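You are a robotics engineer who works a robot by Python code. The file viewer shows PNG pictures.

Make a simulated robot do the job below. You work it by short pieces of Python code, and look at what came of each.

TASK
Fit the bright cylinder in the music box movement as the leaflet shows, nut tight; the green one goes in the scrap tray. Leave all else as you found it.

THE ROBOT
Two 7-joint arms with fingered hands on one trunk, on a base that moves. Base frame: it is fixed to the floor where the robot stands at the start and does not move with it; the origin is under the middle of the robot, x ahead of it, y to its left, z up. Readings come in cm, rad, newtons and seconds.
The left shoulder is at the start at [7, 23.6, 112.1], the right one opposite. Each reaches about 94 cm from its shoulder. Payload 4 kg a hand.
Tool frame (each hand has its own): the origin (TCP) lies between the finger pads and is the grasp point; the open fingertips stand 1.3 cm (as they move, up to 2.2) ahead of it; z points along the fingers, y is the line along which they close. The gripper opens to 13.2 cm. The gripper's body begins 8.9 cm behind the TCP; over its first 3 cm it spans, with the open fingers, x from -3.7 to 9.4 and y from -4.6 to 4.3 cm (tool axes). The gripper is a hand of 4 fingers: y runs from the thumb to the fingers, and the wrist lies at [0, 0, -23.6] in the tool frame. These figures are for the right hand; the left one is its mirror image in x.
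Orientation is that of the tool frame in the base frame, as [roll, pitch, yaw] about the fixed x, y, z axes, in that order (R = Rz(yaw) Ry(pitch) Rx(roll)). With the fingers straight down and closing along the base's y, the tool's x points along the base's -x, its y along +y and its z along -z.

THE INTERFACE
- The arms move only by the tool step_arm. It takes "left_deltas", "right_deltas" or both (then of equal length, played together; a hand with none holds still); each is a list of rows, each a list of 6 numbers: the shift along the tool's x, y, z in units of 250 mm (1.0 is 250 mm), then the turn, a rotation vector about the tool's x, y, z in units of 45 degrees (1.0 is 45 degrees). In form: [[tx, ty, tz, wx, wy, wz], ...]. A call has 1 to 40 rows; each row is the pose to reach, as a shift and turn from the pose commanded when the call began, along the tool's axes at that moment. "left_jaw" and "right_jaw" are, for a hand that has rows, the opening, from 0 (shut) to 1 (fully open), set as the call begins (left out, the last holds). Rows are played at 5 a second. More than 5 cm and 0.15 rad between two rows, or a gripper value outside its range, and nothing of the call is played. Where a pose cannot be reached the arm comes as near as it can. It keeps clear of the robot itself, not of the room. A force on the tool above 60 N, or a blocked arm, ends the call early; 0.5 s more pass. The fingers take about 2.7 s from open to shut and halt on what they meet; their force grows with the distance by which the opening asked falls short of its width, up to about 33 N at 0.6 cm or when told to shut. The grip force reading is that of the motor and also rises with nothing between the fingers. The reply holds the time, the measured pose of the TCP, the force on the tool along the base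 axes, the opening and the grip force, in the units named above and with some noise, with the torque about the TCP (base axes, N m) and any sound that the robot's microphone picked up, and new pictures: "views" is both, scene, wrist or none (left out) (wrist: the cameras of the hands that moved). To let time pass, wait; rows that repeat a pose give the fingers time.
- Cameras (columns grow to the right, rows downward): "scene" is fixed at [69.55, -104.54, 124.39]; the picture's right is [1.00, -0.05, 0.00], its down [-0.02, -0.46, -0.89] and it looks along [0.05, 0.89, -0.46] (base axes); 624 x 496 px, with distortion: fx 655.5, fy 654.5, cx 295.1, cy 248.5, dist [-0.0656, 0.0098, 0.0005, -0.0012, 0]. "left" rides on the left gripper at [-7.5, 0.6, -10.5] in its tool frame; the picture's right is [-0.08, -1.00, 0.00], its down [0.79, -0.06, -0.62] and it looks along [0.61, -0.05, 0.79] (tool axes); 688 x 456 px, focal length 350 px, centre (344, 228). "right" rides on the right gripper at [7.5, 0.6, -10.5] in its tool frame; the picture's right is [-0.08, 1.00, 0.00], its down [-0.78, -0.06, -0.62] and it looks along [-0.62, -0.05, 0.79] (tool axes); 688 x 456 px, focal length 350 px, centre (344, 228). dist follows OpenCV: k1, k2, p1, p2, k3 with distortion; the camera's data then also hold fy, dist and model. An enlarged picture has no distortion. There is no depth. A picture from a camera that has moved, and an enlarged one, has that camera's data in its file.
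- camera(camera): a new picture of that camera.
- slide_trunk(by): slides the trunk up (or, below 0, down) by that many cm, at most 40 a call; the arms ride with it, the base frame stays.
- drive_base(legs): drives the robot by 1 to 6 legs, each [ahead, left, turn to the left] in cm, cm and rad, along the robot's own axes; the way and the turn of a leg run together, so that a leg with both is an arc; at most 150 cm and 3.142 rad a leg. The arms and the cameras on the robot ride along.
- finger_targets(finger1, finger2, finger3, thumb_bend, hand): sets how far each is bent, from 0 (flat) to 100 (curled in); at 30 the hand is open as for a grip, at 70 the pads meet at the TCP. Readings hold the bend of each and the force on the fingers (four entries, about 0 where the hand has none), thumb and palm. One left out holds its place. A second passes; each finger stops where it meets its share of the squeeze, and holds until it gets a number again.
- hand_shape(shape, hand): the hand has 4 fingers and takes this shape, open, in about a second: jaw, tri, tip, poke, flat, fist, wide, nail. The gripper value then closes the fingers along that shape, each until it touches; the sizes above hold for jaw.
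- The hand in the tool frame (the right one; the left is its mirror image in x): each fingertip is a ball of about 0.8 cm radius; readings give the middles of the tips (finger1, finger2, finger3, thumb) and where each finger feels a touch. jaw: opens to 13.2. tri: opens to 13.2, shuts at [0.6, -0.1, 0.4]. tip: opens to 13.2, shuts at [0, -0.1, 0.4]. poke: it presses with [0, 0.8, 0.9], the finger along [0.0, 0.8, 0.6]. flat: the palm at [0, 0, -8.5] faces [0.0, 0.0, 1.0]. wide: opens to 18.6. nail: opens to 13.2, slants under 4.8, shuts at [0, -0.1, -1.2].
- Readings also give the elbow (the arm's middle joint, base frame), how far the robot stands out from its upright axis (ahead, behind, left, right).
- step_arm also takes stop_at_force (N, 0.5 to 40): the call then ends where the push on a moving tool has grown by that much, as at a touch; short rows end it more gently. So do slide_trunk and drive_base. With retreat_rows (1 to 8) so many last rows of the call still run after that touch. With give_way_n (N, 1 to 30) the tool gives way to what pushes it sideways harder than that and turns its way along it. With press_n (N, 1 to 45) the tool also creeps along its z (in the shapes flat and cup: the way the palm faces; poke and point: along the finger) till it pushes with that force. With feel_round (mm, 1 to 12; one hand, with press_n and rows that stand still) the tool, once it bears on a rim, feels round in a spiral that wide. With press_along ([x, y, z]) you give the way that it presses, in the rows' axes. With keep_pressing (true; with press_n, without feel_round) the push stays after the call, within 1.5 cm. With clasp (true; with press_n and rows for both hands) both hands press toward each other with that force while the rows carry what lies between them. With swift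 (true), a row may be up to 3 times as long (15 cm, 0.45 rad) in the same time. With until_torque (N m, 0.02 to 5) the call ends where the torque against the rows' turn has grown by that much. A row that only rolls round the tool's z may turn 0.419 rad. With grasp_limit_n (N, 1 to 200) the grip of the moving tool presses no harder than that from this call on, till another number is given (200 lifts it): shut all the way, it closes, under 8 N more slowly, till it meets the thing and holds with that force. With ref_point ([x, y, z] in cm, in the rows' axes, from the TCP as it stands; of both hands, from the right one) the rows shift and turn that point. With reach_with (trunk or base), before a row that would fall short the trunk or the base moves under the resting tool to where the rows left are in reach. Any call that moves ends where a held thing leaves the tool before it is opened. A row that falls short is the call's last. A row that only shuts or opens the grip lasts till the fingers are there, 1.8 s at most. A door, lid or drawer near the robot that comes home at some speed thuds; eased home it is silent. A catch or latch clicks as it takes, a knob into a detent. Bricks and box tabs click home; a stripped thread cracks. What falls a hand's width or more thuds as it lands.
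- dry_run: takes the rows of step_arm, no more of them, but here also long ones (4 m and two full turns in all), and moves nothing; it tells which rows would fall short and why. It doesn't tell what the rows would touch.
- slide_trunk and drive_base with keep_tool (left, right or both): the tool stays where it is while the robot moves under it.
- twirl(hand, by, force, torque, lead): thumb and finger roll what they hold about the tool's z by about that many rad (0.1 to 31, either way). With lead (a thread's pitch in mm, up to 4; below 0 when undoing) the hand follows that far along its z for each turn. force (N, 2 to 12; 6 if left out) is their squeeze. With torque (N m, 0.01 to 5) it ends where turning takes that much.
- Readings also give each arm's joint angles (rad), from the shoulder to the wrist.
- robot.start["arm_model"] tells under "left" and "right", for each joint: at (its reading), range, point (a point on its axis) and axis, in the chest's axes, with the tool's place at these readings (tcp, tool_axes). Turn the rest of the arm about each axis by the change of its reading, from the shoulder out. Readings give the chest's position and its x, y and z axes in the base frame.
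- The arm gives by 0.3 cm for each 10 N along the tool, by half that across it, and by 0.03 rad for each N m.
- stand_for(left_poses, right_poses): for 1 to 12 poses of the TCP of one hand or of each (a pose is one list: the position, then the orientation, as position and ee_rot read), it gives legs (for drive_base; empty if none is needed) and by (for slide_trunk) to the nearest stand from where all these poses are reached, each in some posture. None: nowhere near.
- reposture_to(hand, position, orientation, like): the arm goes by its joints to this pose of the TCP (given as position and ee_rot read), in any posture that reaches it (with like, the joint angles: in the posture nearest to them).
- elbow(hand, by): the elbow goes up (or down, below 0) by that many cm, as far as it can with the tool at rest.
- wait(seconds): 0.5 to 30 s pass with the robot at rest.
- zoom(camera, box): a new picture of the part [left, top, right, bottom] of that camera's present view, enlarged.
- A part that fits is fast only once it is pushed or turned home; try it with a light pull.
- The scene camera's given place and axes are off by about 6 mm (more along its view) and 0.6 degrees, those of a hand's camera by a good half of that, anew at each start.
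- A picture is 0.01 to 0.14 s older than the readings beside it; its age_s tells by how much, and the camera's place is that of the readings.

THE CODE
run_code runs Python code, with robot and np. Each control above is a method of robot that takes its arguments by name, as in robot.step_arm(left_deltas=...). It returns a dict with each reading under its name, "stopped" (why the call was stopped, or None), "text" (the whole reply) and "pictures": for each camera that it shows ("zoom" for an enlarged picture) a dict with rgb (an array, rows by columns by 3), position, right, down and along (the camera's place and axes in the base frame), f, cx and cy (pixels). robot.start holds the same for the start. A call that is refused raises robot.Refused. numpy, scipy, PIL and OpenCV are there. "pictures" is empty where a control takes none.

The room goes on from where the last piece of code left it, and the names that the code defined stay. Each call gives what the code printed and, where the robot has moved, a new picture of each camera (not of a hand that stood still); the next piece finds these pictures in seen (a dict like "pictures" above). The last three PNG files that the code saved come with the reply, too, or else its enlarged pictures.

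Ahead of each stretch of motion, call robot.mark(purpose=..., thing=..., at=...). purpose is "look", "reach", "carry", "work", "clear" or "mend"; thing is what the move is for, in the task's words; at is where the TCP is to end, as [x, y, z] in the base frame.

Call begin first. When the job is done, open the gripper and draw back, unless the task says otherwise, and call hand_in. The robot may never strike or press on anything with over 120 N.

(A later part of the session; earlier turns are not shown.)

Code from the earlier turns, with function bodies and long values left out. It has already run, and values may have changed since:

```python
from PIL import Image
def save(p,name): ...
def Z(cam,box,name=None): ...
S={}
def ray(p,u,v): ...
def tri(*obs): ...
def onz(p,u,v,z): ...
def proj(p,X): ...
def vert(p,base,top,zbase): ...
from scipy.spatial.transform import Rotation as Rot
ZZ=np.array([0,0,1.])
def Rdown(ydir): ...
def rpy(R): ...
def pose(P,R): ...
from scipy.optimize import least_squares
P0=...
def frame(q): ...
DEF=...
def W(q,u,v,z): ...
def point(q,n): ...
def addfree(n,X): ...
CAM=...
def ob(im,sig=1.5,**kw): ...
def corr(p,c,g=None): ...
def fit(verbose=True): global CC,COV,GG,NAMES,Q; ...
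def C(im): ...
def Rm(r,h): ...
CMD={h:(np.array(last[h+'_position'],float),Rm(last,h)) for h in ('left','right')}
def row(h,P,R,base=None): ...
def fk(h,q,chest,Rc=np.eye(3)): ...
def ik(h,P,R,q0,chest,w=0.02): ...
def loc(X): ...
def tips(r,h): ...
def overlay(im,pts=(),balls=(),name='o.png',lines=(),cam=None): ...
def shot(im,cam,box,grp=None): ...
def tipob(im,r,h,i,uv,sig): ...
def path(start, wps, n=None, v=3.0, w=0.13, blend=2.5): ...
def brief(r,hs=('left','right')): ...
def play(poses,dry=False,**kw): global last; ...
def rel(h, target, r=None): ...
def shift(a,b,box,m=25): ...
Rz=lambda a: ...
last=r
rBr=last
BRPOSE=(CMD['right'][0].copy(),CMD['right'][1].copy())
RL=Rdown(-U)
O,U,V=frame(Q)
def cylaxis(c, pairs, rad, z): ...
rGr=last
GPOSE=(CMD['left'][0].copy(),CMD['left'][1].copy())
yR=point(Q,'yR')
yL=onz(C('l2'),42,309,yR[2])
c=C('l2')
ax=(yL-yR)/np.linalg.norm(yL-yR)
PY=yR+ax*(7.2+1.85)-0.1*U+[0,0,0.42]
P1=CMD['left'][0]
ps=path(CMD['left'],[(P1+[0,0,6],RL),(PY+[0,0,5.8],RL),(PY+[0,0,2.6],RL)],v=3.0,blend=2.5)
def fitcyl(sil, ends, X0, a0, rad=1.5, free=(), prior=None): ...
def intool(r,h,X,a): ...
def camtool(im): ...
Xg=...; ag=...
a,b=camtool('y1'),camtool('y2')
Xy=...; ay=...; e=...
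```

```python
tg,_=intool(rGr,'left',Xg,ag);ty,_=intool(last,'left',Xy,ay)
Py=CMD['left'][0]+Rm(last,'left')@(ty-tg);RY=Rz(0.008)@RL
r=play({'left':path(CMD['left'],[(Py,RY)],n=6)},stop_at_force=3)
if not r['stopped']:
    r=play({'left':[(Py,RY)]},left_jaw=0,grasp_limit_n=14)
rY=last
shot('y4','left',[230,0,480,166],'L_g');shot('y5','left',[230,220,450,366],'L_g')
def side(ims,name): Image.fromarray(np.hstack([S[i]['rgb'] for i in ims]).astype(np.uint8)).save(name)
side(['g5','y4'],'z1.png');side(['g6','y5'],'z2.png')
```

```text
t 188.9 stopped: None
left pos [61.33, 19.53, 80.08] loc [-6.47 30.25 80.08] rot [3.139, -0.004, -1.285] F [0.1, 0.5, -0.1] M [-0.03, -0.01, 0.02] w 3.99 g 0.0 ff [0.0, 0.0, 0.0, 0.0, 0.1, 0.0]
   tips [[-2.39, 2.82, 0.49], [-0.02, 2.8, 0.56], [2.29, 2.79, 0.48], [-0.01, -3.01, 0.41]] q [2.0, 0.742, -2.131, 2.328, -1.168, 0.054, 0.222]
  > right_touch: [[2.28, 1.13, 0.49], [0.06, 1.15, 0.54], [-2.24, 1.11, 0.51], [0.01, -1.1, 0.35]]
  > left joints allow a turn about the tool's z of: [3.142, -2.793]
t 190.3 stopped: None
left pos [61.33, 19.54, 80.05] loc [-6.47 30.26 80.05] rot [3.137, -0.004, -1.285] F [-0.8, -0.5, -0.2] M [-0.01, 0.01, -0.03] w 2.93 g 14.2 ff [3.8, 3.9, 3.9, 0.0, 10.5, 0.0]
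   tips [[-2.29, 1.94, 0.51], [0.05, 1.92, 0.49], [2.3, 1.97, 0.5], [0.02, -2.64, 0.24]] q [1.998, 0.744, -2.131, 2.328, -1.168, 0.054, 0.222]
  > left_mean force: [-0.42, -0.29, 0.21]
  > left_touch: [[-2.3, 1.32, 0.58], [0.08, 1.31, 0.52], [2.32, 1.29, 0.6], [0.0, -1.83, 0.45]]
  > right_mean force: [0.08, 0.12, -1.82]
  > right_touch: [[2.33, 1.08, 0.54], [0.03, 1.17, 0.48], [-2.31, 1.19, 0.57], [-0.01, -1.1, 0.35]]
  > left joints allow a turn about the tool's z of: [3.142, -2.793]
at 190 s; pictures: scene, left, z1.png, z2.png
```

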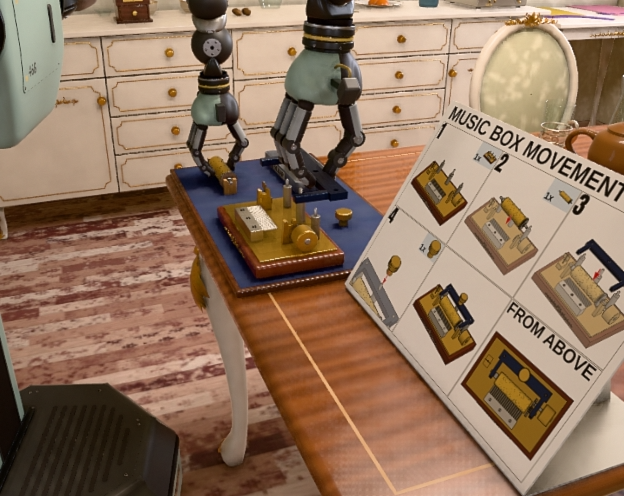

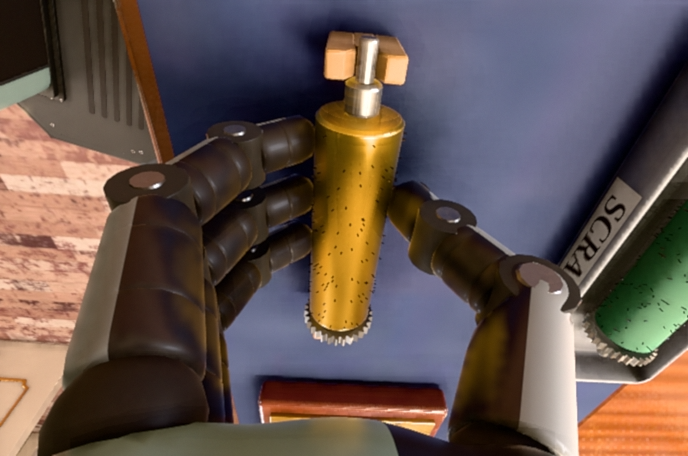

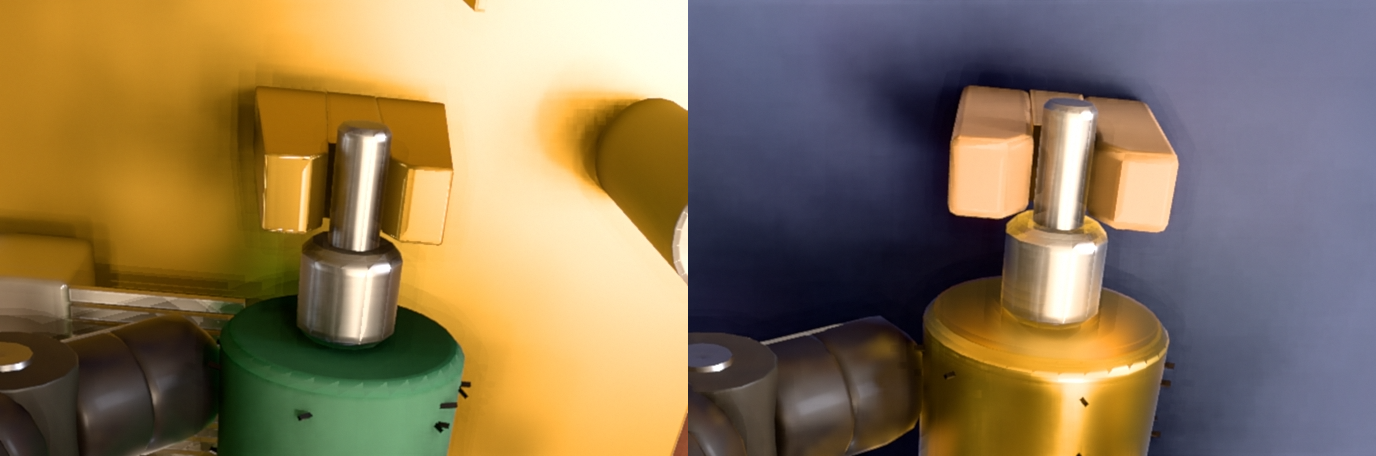

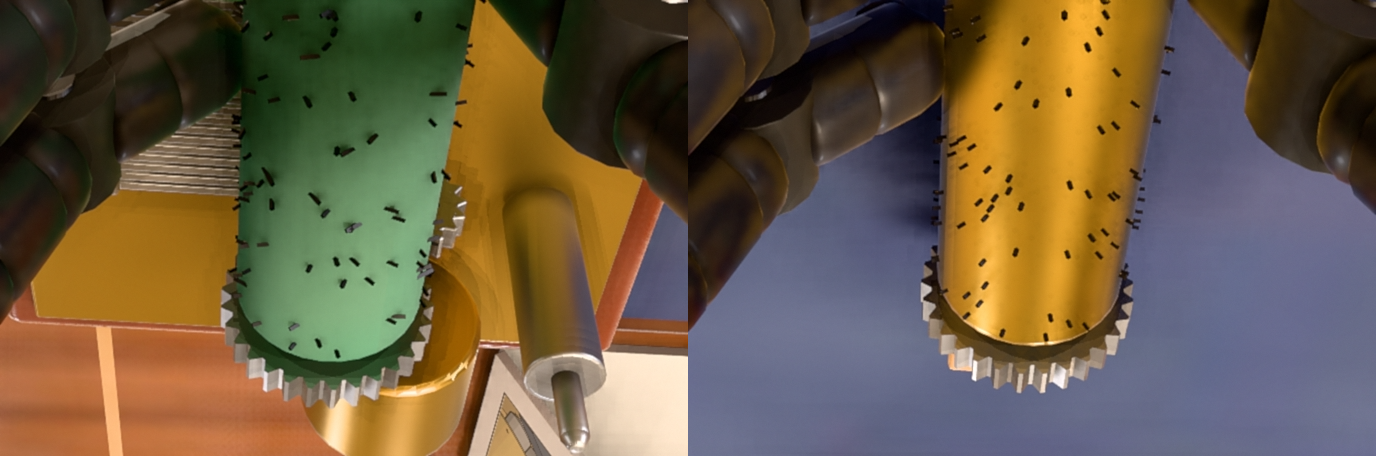

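```python
robot.mark(purpose='carry',thing='bright cylinder',at=(GPOSE[0]-0.17*U-0.2*V).tolist())
P1=CMD['left'][0]
r=play({'left':[(P1+[0,0,z],RY) for z in (.15,.45,.9,1.5,2.2)]},stop_at_force=7)
if not r['stopped']:
    PHv=GPOSE[0]-0.17*U-0.2*V+[0,0,1.9]
    ps=path(CMD['left'],[(np.r_[P1[:2],88.6],RY),(np.r_[PHv[:2],88.9],RL),(PHv,RL)],v=3.0,blend=2.5)
    r=play({'left':ps})
    shot('y6','left',[230,0,480,166],'L_h');shot('y7','left',[230,220,450,366],'L_h')
    side(['g7','y6'],'z1.png');side(['g8','y7'],'z2.png')
    shot('y8','scene',[240,168,344,251]);save(S['y8'],'z3.png')
```

```text
t 192.0 stopped: None
left pos [61.41, 19.6, 82.32] loc [-6.38 30.29 82.32] rot [3.139, -0.004, -1.285] F [-0.6, -0.5, -1.6] M [0.01, 0.01, 0.01] w 2.8 g 14.1 ff [4.5, 4.0, 3.9, 0.0, 12.0, 0.0]
   tips [[-2.36, 1.81, 0.57], [-0.06, 1.8, 0.58], [2.23, 1.79, 0.45], [0.02, -2.64, 0.24]] q [2.047, 0.759, -2.1, 2.346, -1.199, 0.113, 0.232]
  > left_touch: [[-2.27, 1.24, 0.52], [-0.01, 1.19, 0.6], [2.29, 1.23, 0.59], [0.0, -1.86, 0.48]]
  > right_touch: [[2.26, 1.04, 0.48], [-0.03, 1.1, 0.55], [-2.33, 1.08, 0.46], [-0.09, -1.09, 0.39]]
  > left joints allow a turn about the tool's z of: [3.142, -2.793]
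t 196.9 stopped: None
left pos [71.26, -7.35, 85.41] loc [-4.51  1.66 85.41] rot [-3.14, 0.002, -1.294] F [-0.1, -1.2, -1.1] M [0.05, -0.02, 0.01] w 2.8 g 14.0 ff [3.9, 4.3, 4.1, 0.1, 12.0, 0.0]
   tips [[-2.36, 1.81, 0.57], [-0.06, 1.8, 0.58], [2.23, 1.79, 0.45], [0.02, -2.64, 0.24]] q [1.983, -0.049, -1.948, 1.573, -1.171, 0.405, 0.33]
  > left_touch: [[-2.23, 1.17, 0.64], [0.0, 1.18, 0.53], [2.31, 1.21, 0.58], [-0.07, -1.94, 0.37]]
  > right_touch: [[2.28, 1.13, 0.51], [-0.01, 1.06, 0.52], [-2.29, 1.09, 0.49], [-0.01, -1.1, 0.45]]
  > left joints allow a turn about the tool's z of: [3.316, -2.793]
at 197 s; pictures: scene, left, z1.png, z2.png, z3.png
```

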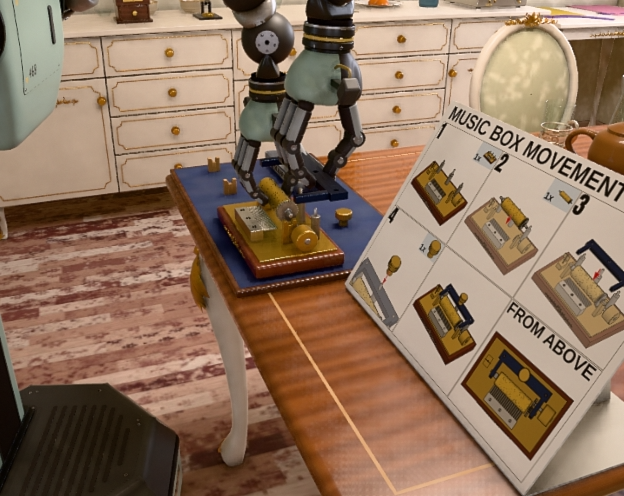

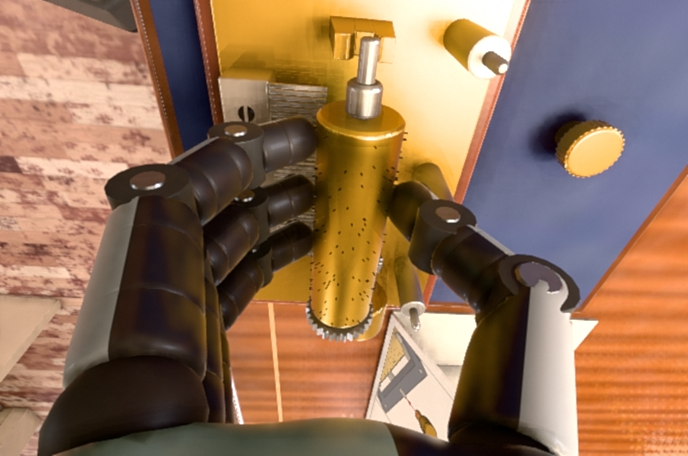

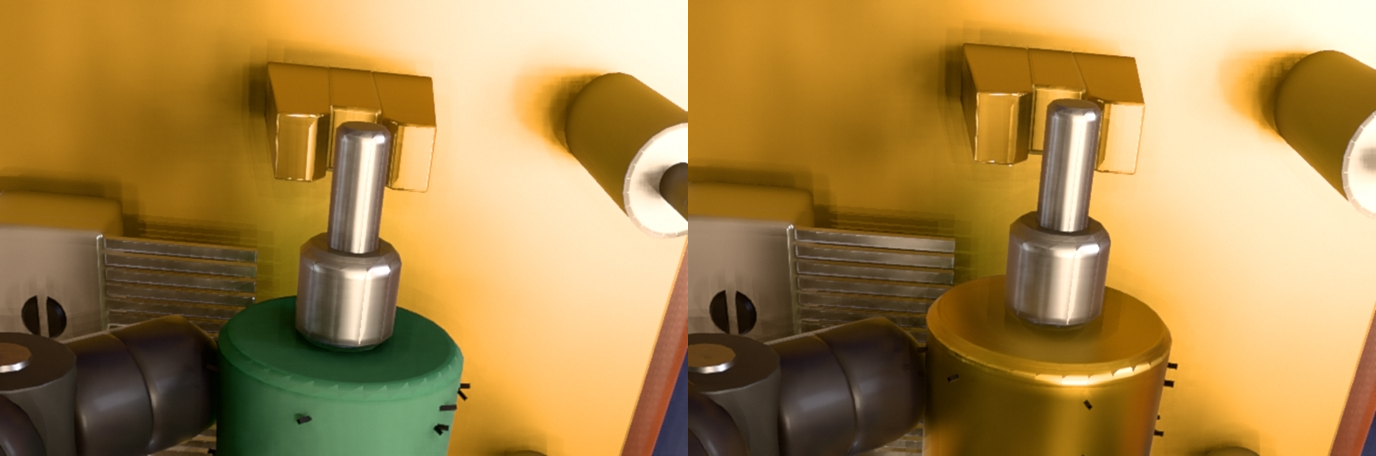

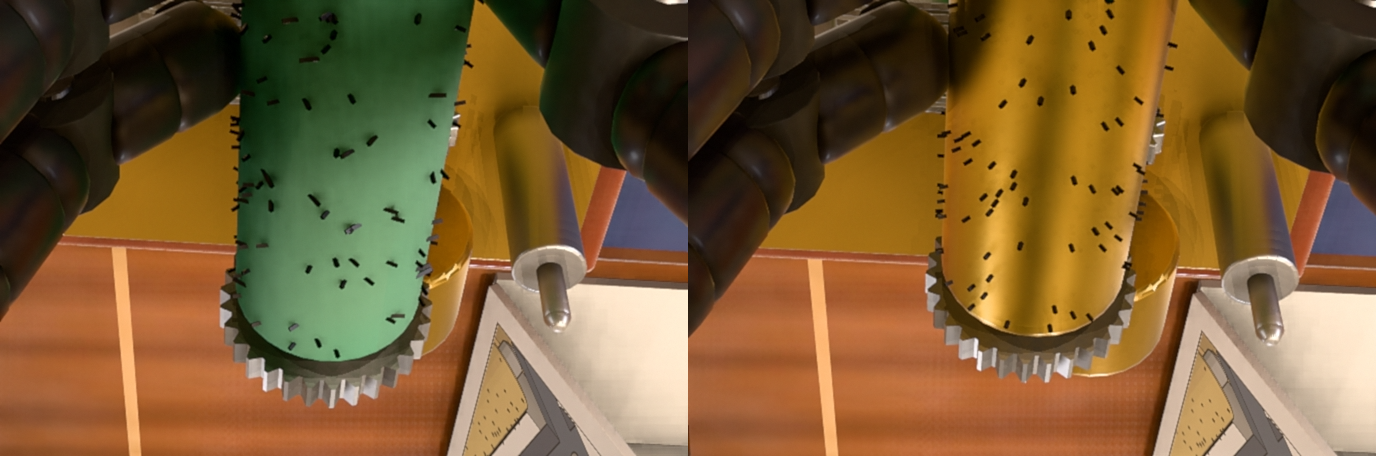

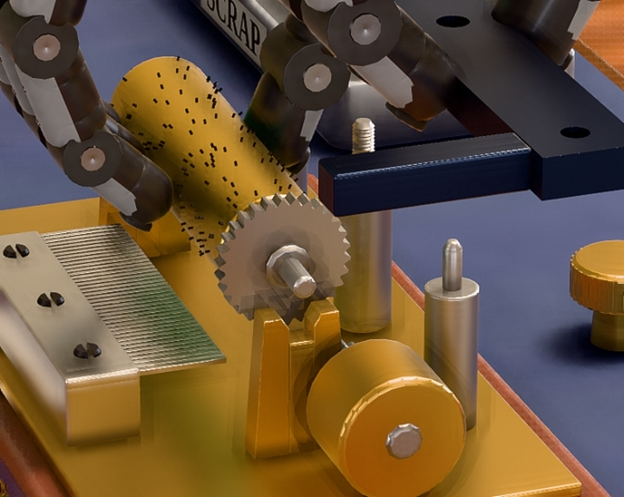

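```python
rV=last
ob('y6',2,s3=(51,312));ob('y7',2,dR=(585,337))
ob('g6',2,dR=(577,441));ob('g7',2,s3=(43,316));ob('g8',2,dR=(557,323))
shot('y9','left',None,'L_h');ob('y9',1,dL=(503,67),nutm=(594,150));ob('Lg0',1,dL=(514,98),nutm=(606,175))
shot('y10','left',[420,0,560,92],'L_h');save(S['y10'],'z1.png')
fit(False);O,U,V=frame(Q)
a,b=C('g5'),C('g6')
sa=C('a')
Xg,ag,e=fitcyl([(a,(218,385)),(a,(464,365)),(a,(452,450)),(b,(243,20)),(b,(238,290)),(b,(474,10)),(b,(428,290))],[(a,(364,122),7.15,.25,-1),(b,(330,362),-4.7,1.5,1)],W(Q,Q['uc'],0,Q['zc']),V,rad=1.52,prior=lambda X,a_:(proj(sa,X-7.25*a_)-[304,334])/1.0)
print('green',loc(Xg+7.15*ag),loc(Xg-7.25*ag),e)
a,b=C('y6'),C('y7');sa=C('y8')
Xy,ay,e=fitcyl([(a,(238,360)),(a,(484,345)),(a,(469,450)),(b,(262,20)),(b,(256,270)),(b,(491,10)),(b,(443,270))],[(a,(386,100),7.15,.25,-1),(b,(348,337),-4.7,1.5,1)],W(Q,Q['uc'],0,85),V+0.025*ZZ,rad=1.52,prior=lambda X,a_:(proj(sa,X-7.25*a_)-[305,286])/1.0)
print('bright',loc(Xy+7.15*ay),loc(Xy-7.25*ay),e)
print(GG['L_c'],GG['L_h'])
```

```text
green [-4.21  7.18 83.3 ] [-4.15 -7.22 83.24] [-1.   -1.4   0.88 -1.19 -1.15 -2.22  1.9   2.85 -5.84 -0.44  0.43  2.6  -4.59]
bright [-4.21  7.06 85.02] [-4.21 -7.33 84.61] [-1.15 -1.79  1.65 -0.53 -0.57 -1.54  0.61  3.05 -5.73  0.01  0.39  0.85 -4.34]
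[-0.   -0.01 -0.02 -0.    0.   -0.  ] [-0.04 -0.06  0.01 -0.    0.   -0.  ]
at 197 s; pictures: z1.png
```

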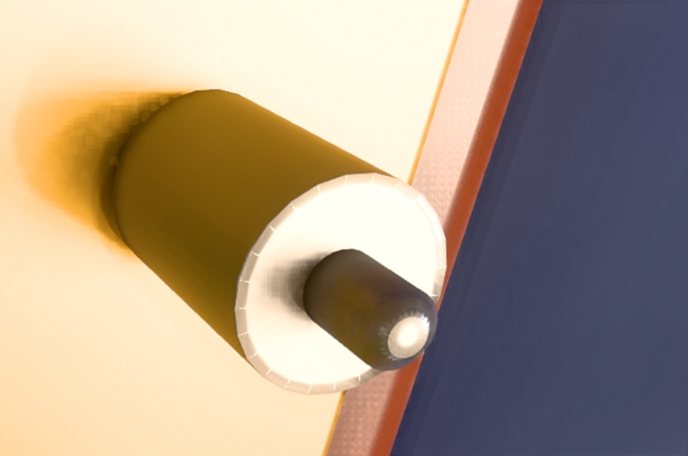

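```python
P1,R1=CMD['left']
R2=Rot.from_rotvec(-0.024*U).as_matrix()@R1;P2=P1+0.11*V+0.03*U
Rh=Rot.from_rotvec(-0.014*U).as_matrix()@R1
ps=[((P1+P2)/2-[0,0,.12],Rh)]+[(P2-[0,0,z],R2) for z in (.35,.6,.8,1.0,1.15,1.3,1.42,1.54,1.66,1.78,1.9,2.0)]
r=play({'left':ps},stop_at_force=3.5)
shot('y11','left',[230,0,480,166],'L_i');shot('y12','left',[230,220,450,366],'L_i')
side(['g5','y11'],'z1.png');side(['g6','y12'],'z2.png')
shot('y13','scene',[240,168,344,251]);save(S['y13'],'z3.png')
```

```text
t 200.0 stopped: stopped in row 13 (left hand): the force on the tool changed by as much as was asked; the commanded pose now lies on the row's line, as far along as the tool got
left pos [71.25, -7.44, 83.63] loc [-4.54  1.56 83.63] rot [-3.139, -0.018, -1.293] F [0.2, 0.1, 0.7] M [0.05, 0.02, 0.02] w 2.89 g 13.6 ff [4.1, 4.5, 4.5, 0.1, 12.6, 0.0]
   tips [[-2.36, 1.81, 0.57], [-0.06, 1.8, 0.58], [2.23, 1.79, 0.45], [0.02, -2.64, 0.24]] q [1.95, -0.033, -1.957, 1.59, -1.145, 0.358, 0.337]
  > left_touch: [[-2.32, 1.14, 0.56], [0.0, 1.2, 0.51], [2.3, 1.15, 0.47], [0.06, -2.01, 0.43]]
  > right_touch: [[2.31, 1.04, 0.49], [0.04, 1.12, 0.49], [-2.28, 1.06, 0.51], [0.03, -1.14, 0.45]]
  > left joints allow a turn about the tool's z of: [3.491, -2.793]
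  > stopped in row 13 (left hand): the force on the tool changed by as much as was asked; the commanded pose now lies on the row's line, as far along as the tool got
at 200 s; pictures: scene, left, z1.png, z2.png, z3.png
```

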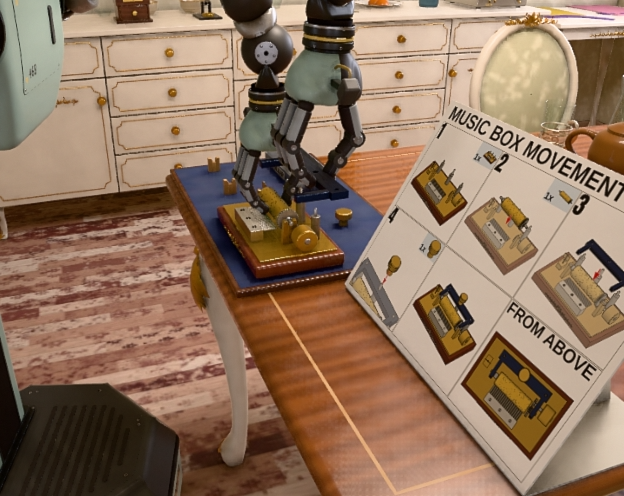

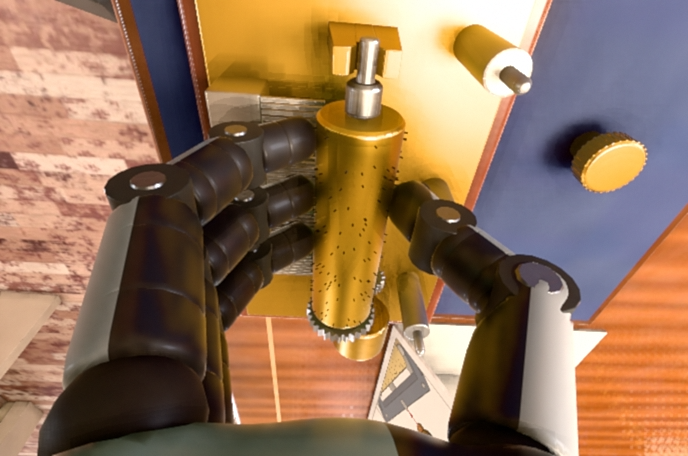

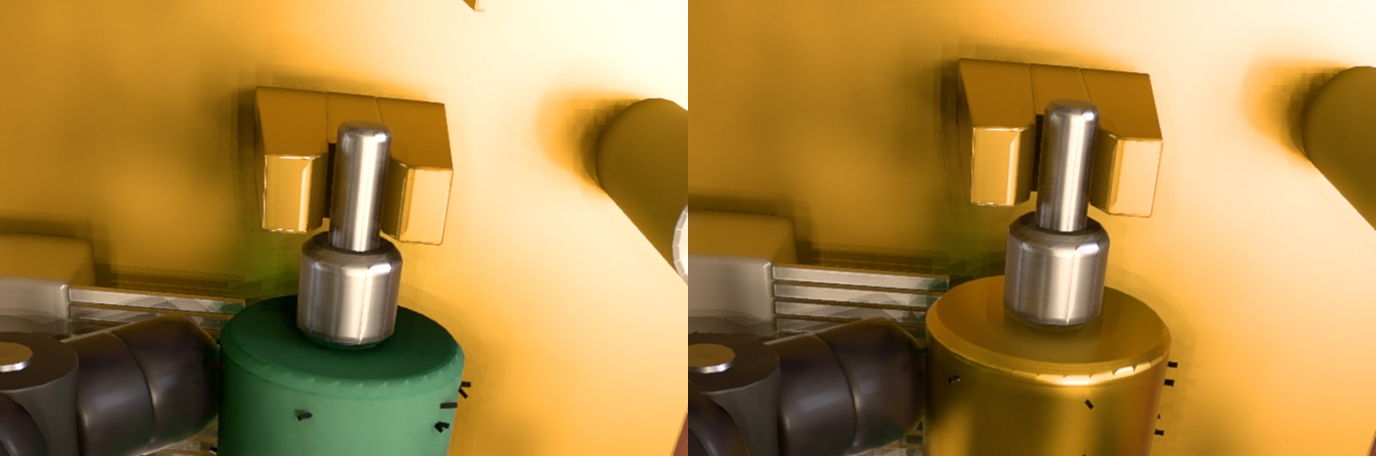

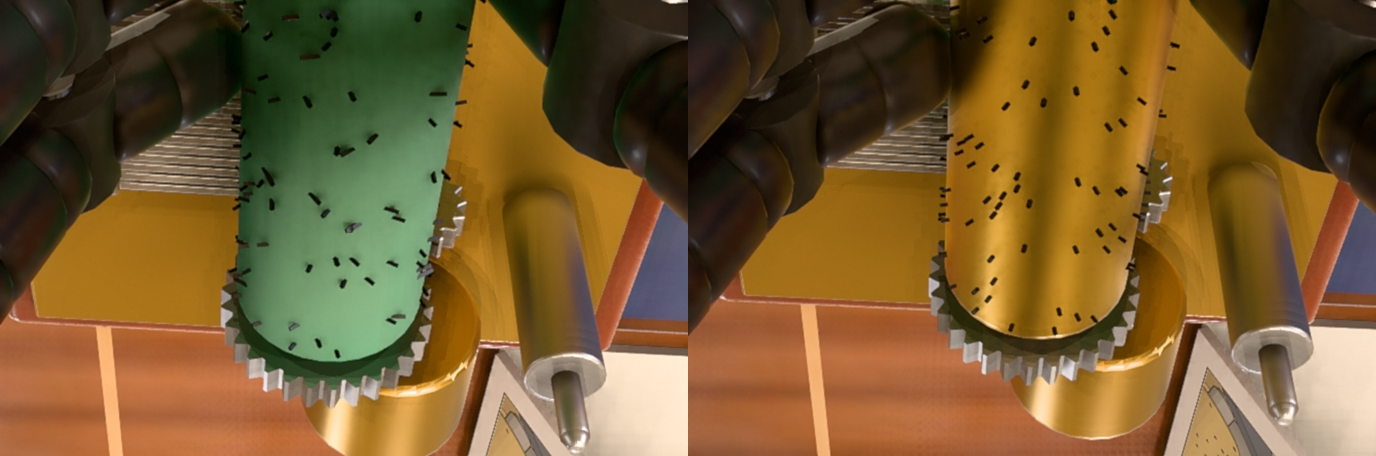

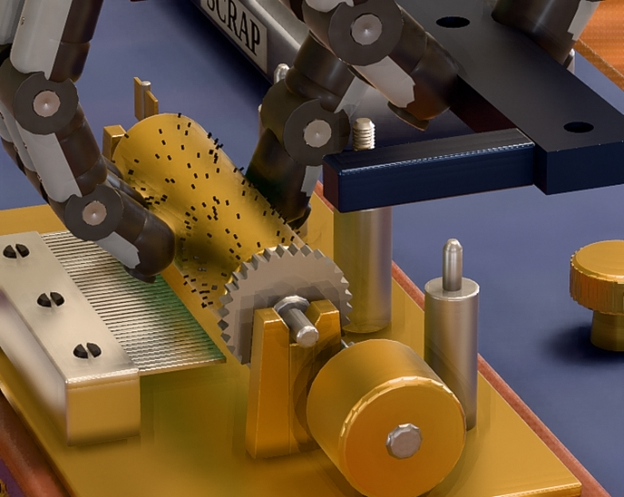

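```python
P1,R1=CMD['left']
PLa=W(Q,-7,24,96)
robot.mark(purpose='clear',thing='bright cylinder',at=PLa.tolist())
r=play({'left':[(P1,R1)]*2+[(P1+[0,0,z],R1) for z in (.3,1.0,2.0,3.2)]},left_jaw=3.9/13.2)
shot('y14','scene',[240,168,344,251]);save(S['y14'],'z1.png')
shot('y15','left',[230,0,480,166]);save(S['y15'],'z2.png')
```

```text
t 202.5 stopped: None
left pos [71.2, -7.29, 87.03] loc [-4.55  1.72 87.03] rot [-3.139, -0.02, -1.293] F [0.4, -0.5, 0.2] M [0.0, 0.0, 0.0] w 3.97 g 0.1 ff [0.0, 0.0, 0.1, 0.1, 0.1, 0.0]
   tips [[-2.19, 2.74, 0.49], [0.0, 2.69, 0.53], [2.32, 2.67, 0.53], [-0.04, -2.94, 0.29]] q [2.002, -0.017, -1.916, 1.597, -1.183, 0.408, 0.33]
  > right_touch: [[2.37, 1.03, 0.52], [0.03, 1.04, 0.51], [-2.28, 1.04, 0.52], [-0.06, -1.15, 0.37]]
  > left joints allow a turn about the tool's z of: [3.665, -2.793]
at 203 s; pictures: scene, left, z1.png, z2.png
```

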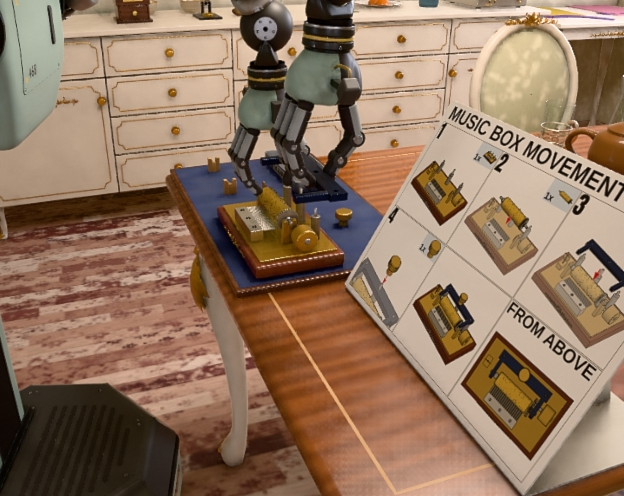

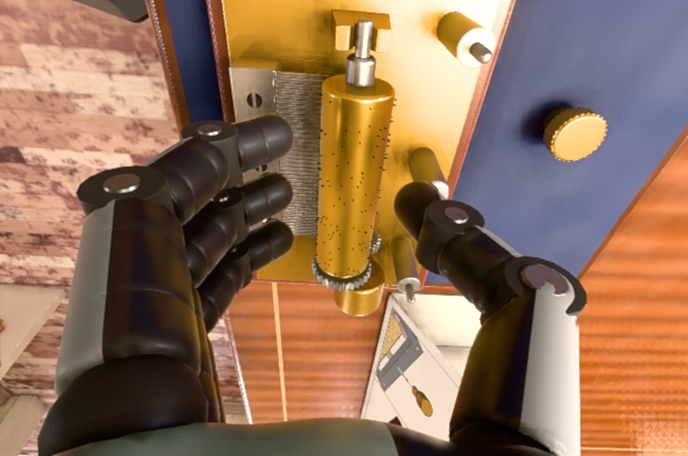

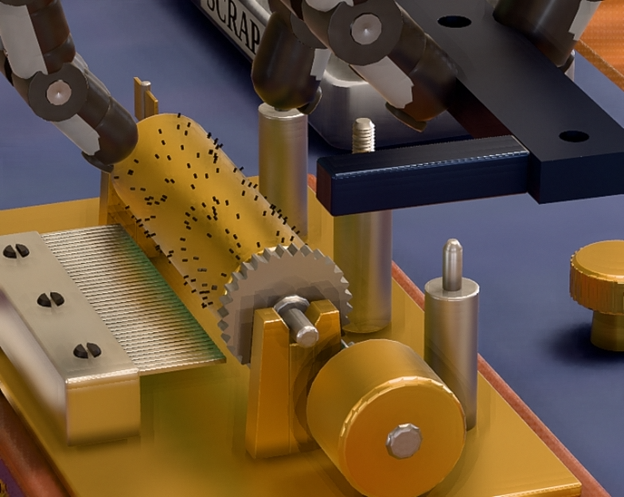

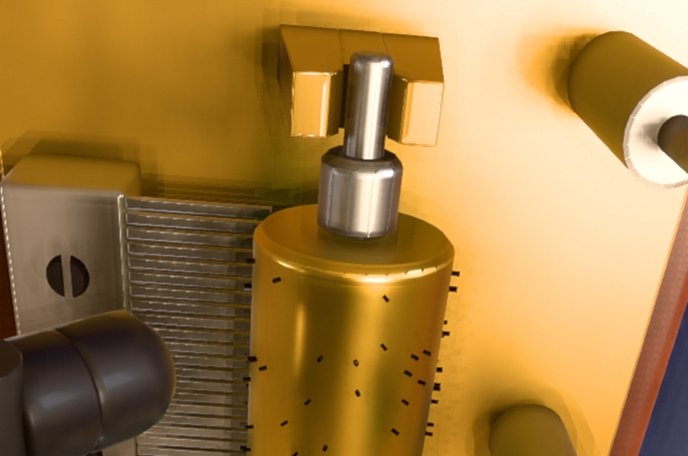

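```python
PB=BRPOSE[0]+[0,0,2.6]
n=18
psL=path(CMD['left'],[(CMD['left'][0]+[0,0,2.5],RL),(PLa,RL)],n=14);psL+=[psL[-1]]*(n-14)
psR=[CMD['right']]*1+path(CMD['right'],[(BRPOSE[0]+[0,0,6.5],BRPOSE[1]),(PB,BRPOSE[1])],n=n-1)
print([round(float(loc(a[0])[1]-loc(b[0])[1]),1) for a,b in zip(psL,psR)])
robot.mark(purpose='carry',thing='bridge',at=BRPOSE[0].tolist())
r=play({'left':psL,'right':psR})
rBh=last
shot('k0','right',None,'R_h')
shot('k1','scene',[250,160,354,243]);save(S['k1'],'z1.png')
shot('k2','right',[300,290,420,370],'R_h');side(['bd1','k2'],'z2.png')
shot('k3','right',[215,110,475,300],'R_h');side(['b6','k3'],'z3.png')
```

```text
[20.6, 20.5, 20.7, 21.3, 22.3, 23.3, 24.2, 24.9, 25.5, 25.8, 25.9, 25.5, 25.0, 24.5, 24.1, 24.1, 24.1, 24.1]
t 207.2 stopped: None
left pos [62.53, 13.61, 95.91] loc [-6.98 24.22 95.91] rot [3.136, -0.008, -1.287] F [0.6, 0.8, 0.4] M [-0.04, 0.02, -0.01] w 3.97 g 0.1 ff [0.0, 0.0, 0.1, 0.0, 0.1, 0.1]
   tips [[-2.19, 2.74, 0.49], [0.0, 2.69, 0.53], [2.32, 2.67, 0.53], [0.03, -2.97, 0.28]] q [2.354, 0.6, -1.96, 2.255, -1.215, 0.538, 0.34]
right pos [76.21, -7.92, 87.12] loc [ 0.08 -0.29 87.12] rot [3.068, 0.002, -1.287] F [-0.4, 0.3, -1.3] M [0.0, -0.02, -0.04] w 1.74 g 15.1 ff [4.4, 4.4, 4.6, 0.0, 13.4, 0.0]
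   tips [[2.29, 1.76, 0.64], [-0.06, 1.72, 0.47], [-2.34, 1.64, 0.56], [0.07, -1.82, 0.25]] q [2.059, 0.25, -2.107, 1.621, -1.18, 0.511, -0.529]
  > right_touch: [[2.32, 1.15, 0.47], [-0.06, 1.07, 0.49], [-2.29, 1.13, 0.47], [0.04, -1.12, 0.38]]
  > left joints allow a turn about the tool's z of: [3.316, -2.618]
  > right joints allow a turn about the tool's z of: [3.491, -2.618]
at 207 s; pictures: scene, right, left, z1.png, z2.png, z3.png
```

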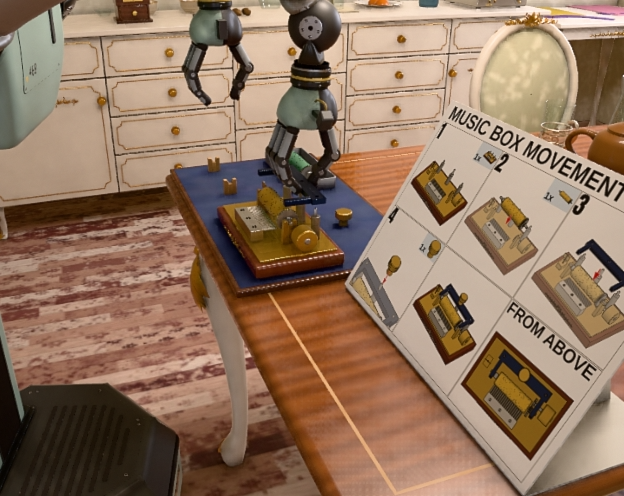

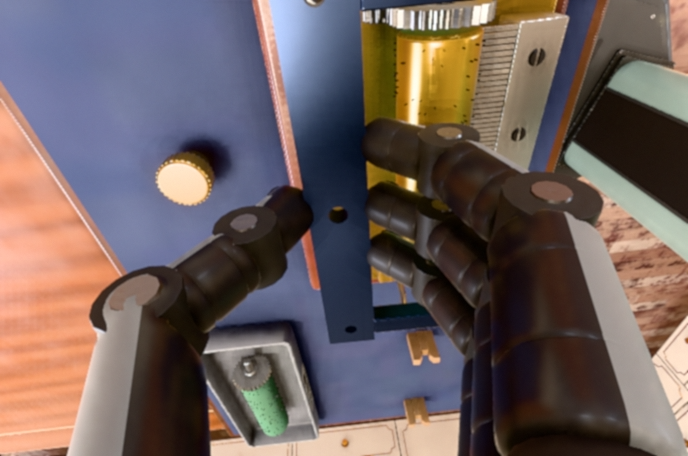

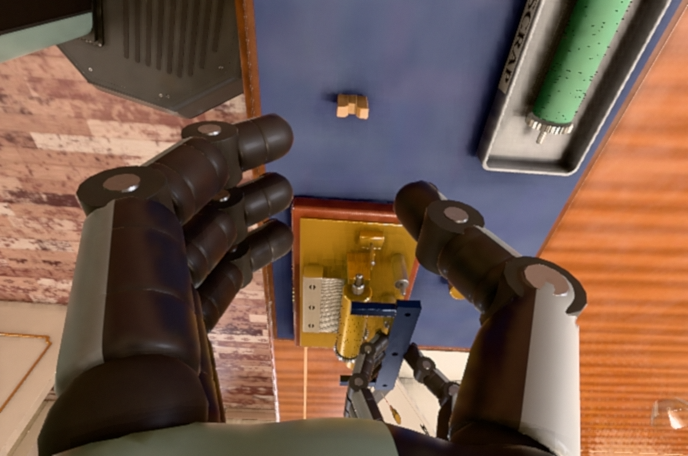

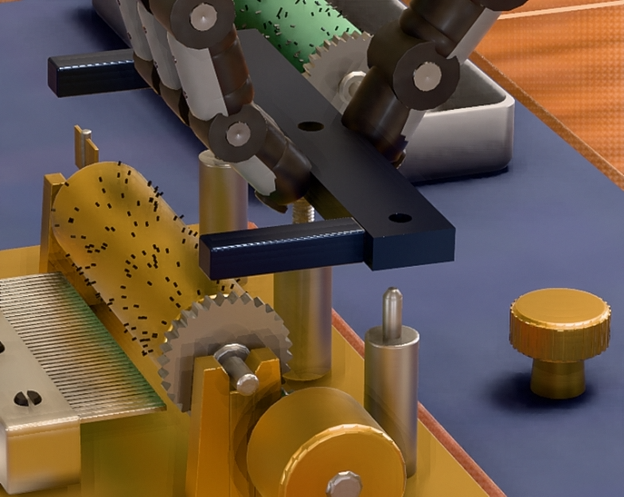

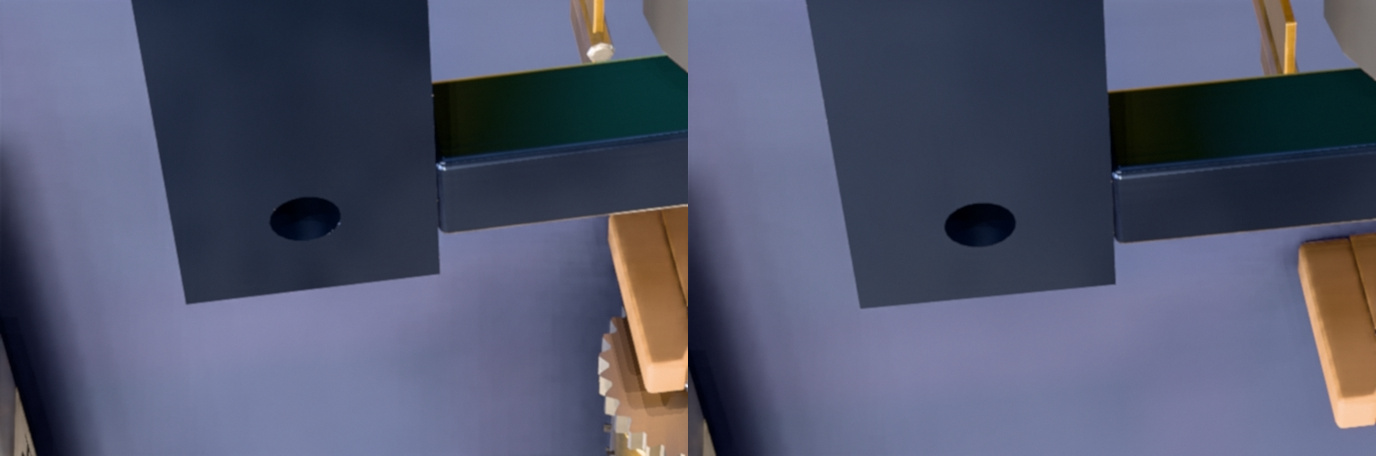

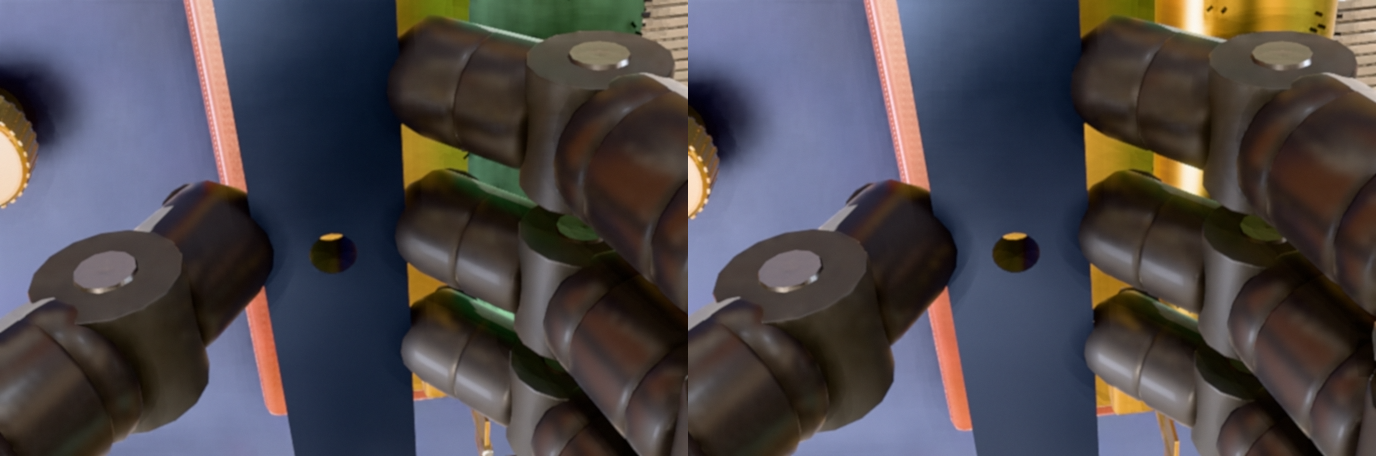

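```python
shot('k4','left',[290,240,470,400],'L_j');save(S['k4'],'z1.png')
shot('k5','right',[260,0,420,60],'R_h');save(S['k5'],'z2.png')
shot('k6','right',[380,0,620,180],'R_h');save(S['k6'],'z3.png')
```

```text
at 207 s; pictures: z1.png, z2.png, z3.png
```

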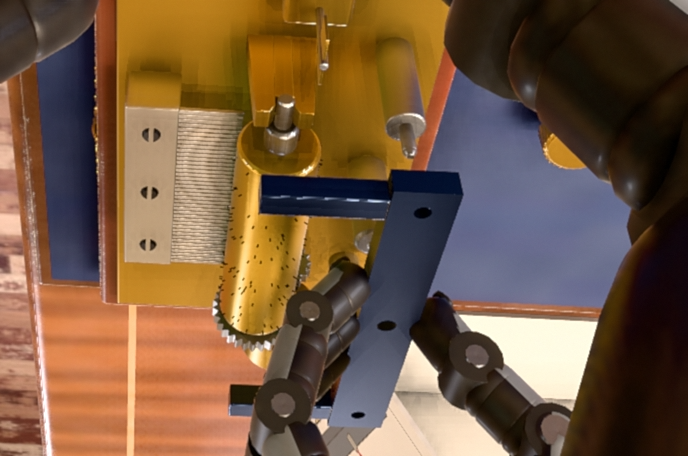

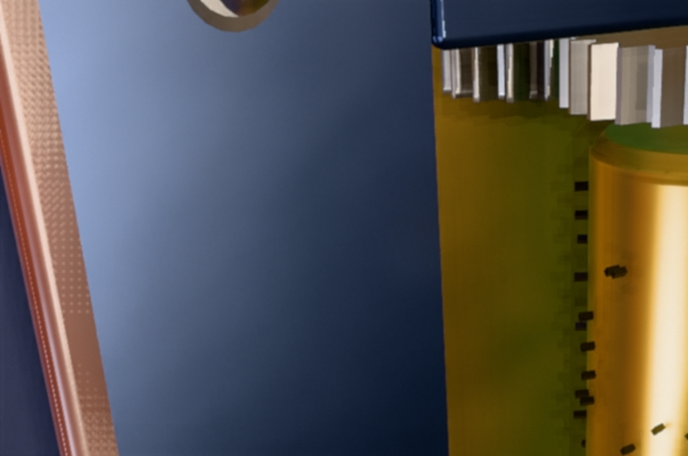

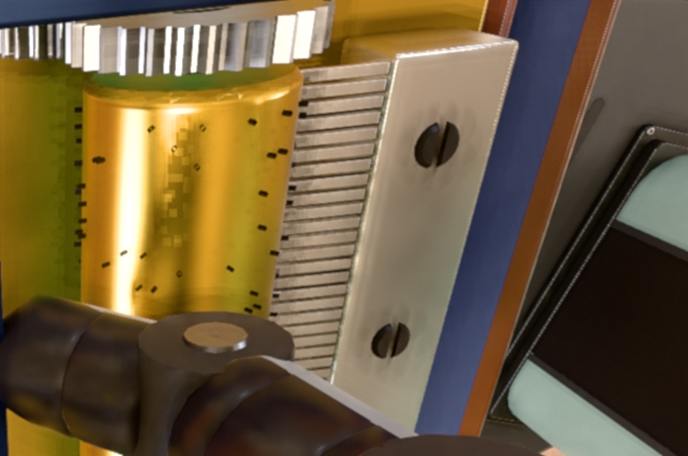

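```python
ob('k4',1.5,dL=(410,154),fly=(323,66),s3=(151,135),s2=(150,192),s1=(148,245),cFL=(127,106),cFR=(125,262),pFR=(118,303))
ob('k6',2,s1=(437,144),s2=(390,340),cFR=(517,42),cBR=(392,56))
ob('k1',1.5,dR=(392,288),nutm=(561,304),s1=(28,397),fly=(87,131))
ob('k0',1,nutm=(185,183))
ob('y10',3,dL=(408,337))
P0.update(ua=-5.2,va=7.1,vai=6.25)
DEF.update(aRo='ua,-va,zt',aLo='ua,va,zt',aLi='ua,vai,zt',hL='0,vd,zt',hM='0,0,zt',hR='0,-vd,zt')
ob('a',2.5,aRo=(265,289),aLo=(104,96),aLi=(112,106))
ob('r4',2,aLo=(382,379),aLi=(383,361))
ob('r9',2.5,aLo=(238,305),aLi=(291,344))
fit();O,U,V=frame(Q)
BO=[('k1','hM',(311,126),1.5),('k1','hR',(400,218),1.5),('k1','bBR',(455,228),2),('k1','bFR',(373,237),2),('k1','bBRb',(455,260),2),('k1','bFRb',(373,270),2),('k1','aRo',(210,247),2.5),('k1','aLo',(49,58),2.5),
    ('k2','hL',(292,225),1.5),('k2','bBL',(173,308),2),('k2','bFL',(427,284),2),('k3','hM',(328,253),1.5),
    ('k4','hL',(422,212),1.5),('k4','hM',(386,326),1.5),('k4','hR',(358,415),1.5),('k4','bBL',(462,196),2),('k4','bFL',(393,193),2),('k4','bBR',(380,428),2),('k4','bFR',(328,426),2),('k4','aLo',(259,197),2.5)]
def fitbridge(BO):
    c0=point(Q,'hM');cs={im:C(im) for im in set(o[0] for o in BO)}
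    def X(x,n): return c0+x[:3]+Rot.from_rotvec(x[3:]).apply(point(Q,n)-c0)
    f=lambda x:np.concatenate([(proj(cs[im],X(x,n))-uv)/s for im,n,uv,s in BO])
    s=least_squares(f,np.r_[0,0,2,0,0,0.],loss='soft_l1',f_scale=2);B=np.c_[U,V,ZZ]
    print('shift',s.x[:3]@B,'rot deg (u,v,z)',np.degrees(s.x[3:]@B),'res',s.fun.round(1))
    for n in ('hL','hM','hR'): print(n,(X(s.x,n)-point(Q,n))@B)
    return s.x
xb=fitbridge(BO)
print(loc(rBr['right_position']),loc(rBh['right_position']),GG['R_h'])
```

```text
cost 79.0 ox=76.05(0.03) oy=-7.66(0.04) th=16.39(0.13) zb=79.63(0.13) uf=-10.32(0.04) ub=1.85(0.04) vr=-11.05(0.05) vl=10.98(0.05) us=-8.82(0.03) vs=-0.03(0.02) ds=3.41(0.02) zs=81.70(0.13) vd=6.58(0.03) zd=84.80(0.12) wb=1.10(0.01) lb=7.59(0.03) zt=84.38(0.12) tb=0.87(0.05) zn=86.90(0.13) uc=-4.24(0.04) zc=83.11(0.14) var=-7.24(0.14) val=7.16(0.06) ufl=-3.22(0.02) vfl=9.41(0.04) zfl=83.66(0.13) uba=-2.77(0.06) vba=-10.56(0.09) zba=81.42(0.15) ucf=-9.78(0.03) ucb=-7.86(0.03) vcr=-4.79(0.03) vcl=4.72(0.03) zcb=81.61(0.13) m1_x=66.42(0.08) m1_y=-24.33(0.15) m1_z=77.17(0.17) yR_x=64.07(0.08) yR_y=11.01(0.08) yR_z=79.52(0.15) m2_x=51.63(0.18) m2_y=25.93(0.23) m2_z=77.07(0.23) dtip=0.09(0.11) dtipy=0.04(0.05) zst=85.60(0.13) nutm_x=83.68(0.05) nutm_y=-3.49(0.06) nutm_z=79.53(0.14) ua=-5.18(0.03) va=7.05(0.04) vai=6.14(0.05)
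scene [ 0.17  0.15 -0.52] [0.27 0.23 0.15]
right [ 0.19 -0.02  0.73] [ 0.16 -0.19  0.03]
left [-0.02  0.45 -0.44] [ 0.06  0.01 -0.28]
bad [('l1', 'bBL', [5.3, 3.4]), ('R5', 'nutm', [0.2, 2.0]), ('R5', 'bBL', [-1.8, 1.1]), ('R5', 'yR', [0.8, -2.9]), ('r4', 'aLi', [0.3, -4.9])]
shift [ 0.11 -0.21  2.52] rot deg (u,v,z) [ 0.73  0.84 -0.12] res [-0.4 -0.6 -0.1 -0.5  0.1 -0.4  0.1  0.2 -0.6 -0.6 -0.4 -0.4  0.5  0.5 -0.5 -1.1 -0.1 -0.7 -0.5  0.6  0.7  0.3 -0.6 -1.1 -0.5  0.7 -0.1 -0.4 -0.1 -0.4  0.1
 -0.6 -0.1 -0.7  0.3 -0.3 -0.3 -0.2  0.8 -0.3]
hL [ 0.12 -0.21  2.6 ]
hM [ 0.11 -0.21  2.52]
hR [ 0.1  -0.21  2.43]
[ 0.2  -0.23 84.77] [ 0.08 -0.3  87.12] [-0.01 -0.01  0.09  0.   -0.    0.  ]
at 207 s; pictures: none, as the robot has not moved
```

```python
def bridge_fix(xb,height):
    P1,R1=CMD['right'];c1=point(Q,'hM')+xb[:3];dR=Rot.from_rotvec(-xb[3:]).as_matrix()
    tcp=np.array(last['right_position'])
    return P1+(point(Q,'hM')+[0,0,height]+dR@(tcp-c1)-tcp),dR@R1
P2,R2=bridge_fix(xb,2.2)
r=play({'right':path(CMD['right'],[(P2,R2)],n=3)},stop_at_force=3)
shot('k7','scene',[250,160,354,243]);save(S['k7'],'z1.png')
shot('k8','left',[290,240,470,400],'L_j');save(S['k8'],'z2.png')
def track(old,new,BOs,half=14):
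    out=[]
    for im,n,uv,s in BOs:
        if im in old:
            nw=new[old.index(im)];x,y=int(uv[0]),int(uv[1])
            dx,dy,mx=shift(im,nw,(max(0,x-half),max(0,y-half),x+half,y+half),m=45)
            if mx>0.8: out.append((nw,n,(uv[0]+dx,uv[1]+dy),s))
            else: print('lost',im,n,mx)
    return out
shot('k9','right',[300,290,420,370],'R_i');shot('k10','right',[215,110,475,300],'R_i');shot('k11','right',[380,0,620,180],'R_i')
BO2=track(['k1','k4','k2','k3'],['k7','k8','k9','k10'],BO)
for n,uv in dict(s1=(437,144),s2=(390,340)).items():
    d=shift('k6','k11',(uv[0]-35,uv[1]-35,uv[0]+35,uv[1]+35),m=40);print(d);ob('k11',2,**{n:(uv[0]+d[0],uv[1]+d[1])})
print('left cam moved',shift('k4','k8',(125,100,200,260)))
fit(False)
xb2=fitbridge(BO2)
```

```text
t 208.3 stopped: None
right pos [76.17, -7.68, 86.98] loc [ 0.11 -0.05 86.98] rot [3.085, -0.01, -1.288] F [-1.1, -0.9, -1.8] M [-0.02, -0.02, -0.02] w 1.75 g 15.4 ff [4.5, 3.8, 4.1, 0.0, 12.4, 0.0]
   tips [[2.29, 1.76, 0.64], [-0.06, 1.72, 0.47], [-2.37, 1.71, 0.45], [0.07, -1.82, 0.25]] q [2.059, 0.25, -2.101, 1.644, -1.176, 0.483, -0.504]
  > right_touch: [[2.25, 1.02, 0.52], [0.02, 1.18, 0.53], [-2.28, 1.09, 0.45], [0.08, -1.06, 0.36]]
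  > right joints allow a turn about the tool's z of: [3.491, -2.618]
(12.84, -7.23, 0.99)
(11.12, -0.4, 0.98)
left cam moved (0.31, -1.28, 0.88)
shift [ 0.01 -0.02  2.31] rot deg (u,v,z) [-0.43 -0.61  0.19] res [ 0.3 -1.1  0.2 -0.5  0.2 -0.9  0.4 -0.3 -0.3 -0.7 -0.2 -0.5  0.6  0.3 -0.  -1.5 -0.4 -1.   0.1  0.5  1.6  0.2  1.1 -1.7  0.8  1.2  0.6 -0.2 -0.  -0.3  1.1
 -0.3  1.5 -0.6  0.5 -2.5 -1.4 -2.1  0.9 -0.8]
hL [-0.01 -0.02  2.26]
hM [ 0.01 -0.02  2.31]
hR [ 0.03 -0.02  2.36]
at 208 s; pictures: scene, z1.png, z2.png
```

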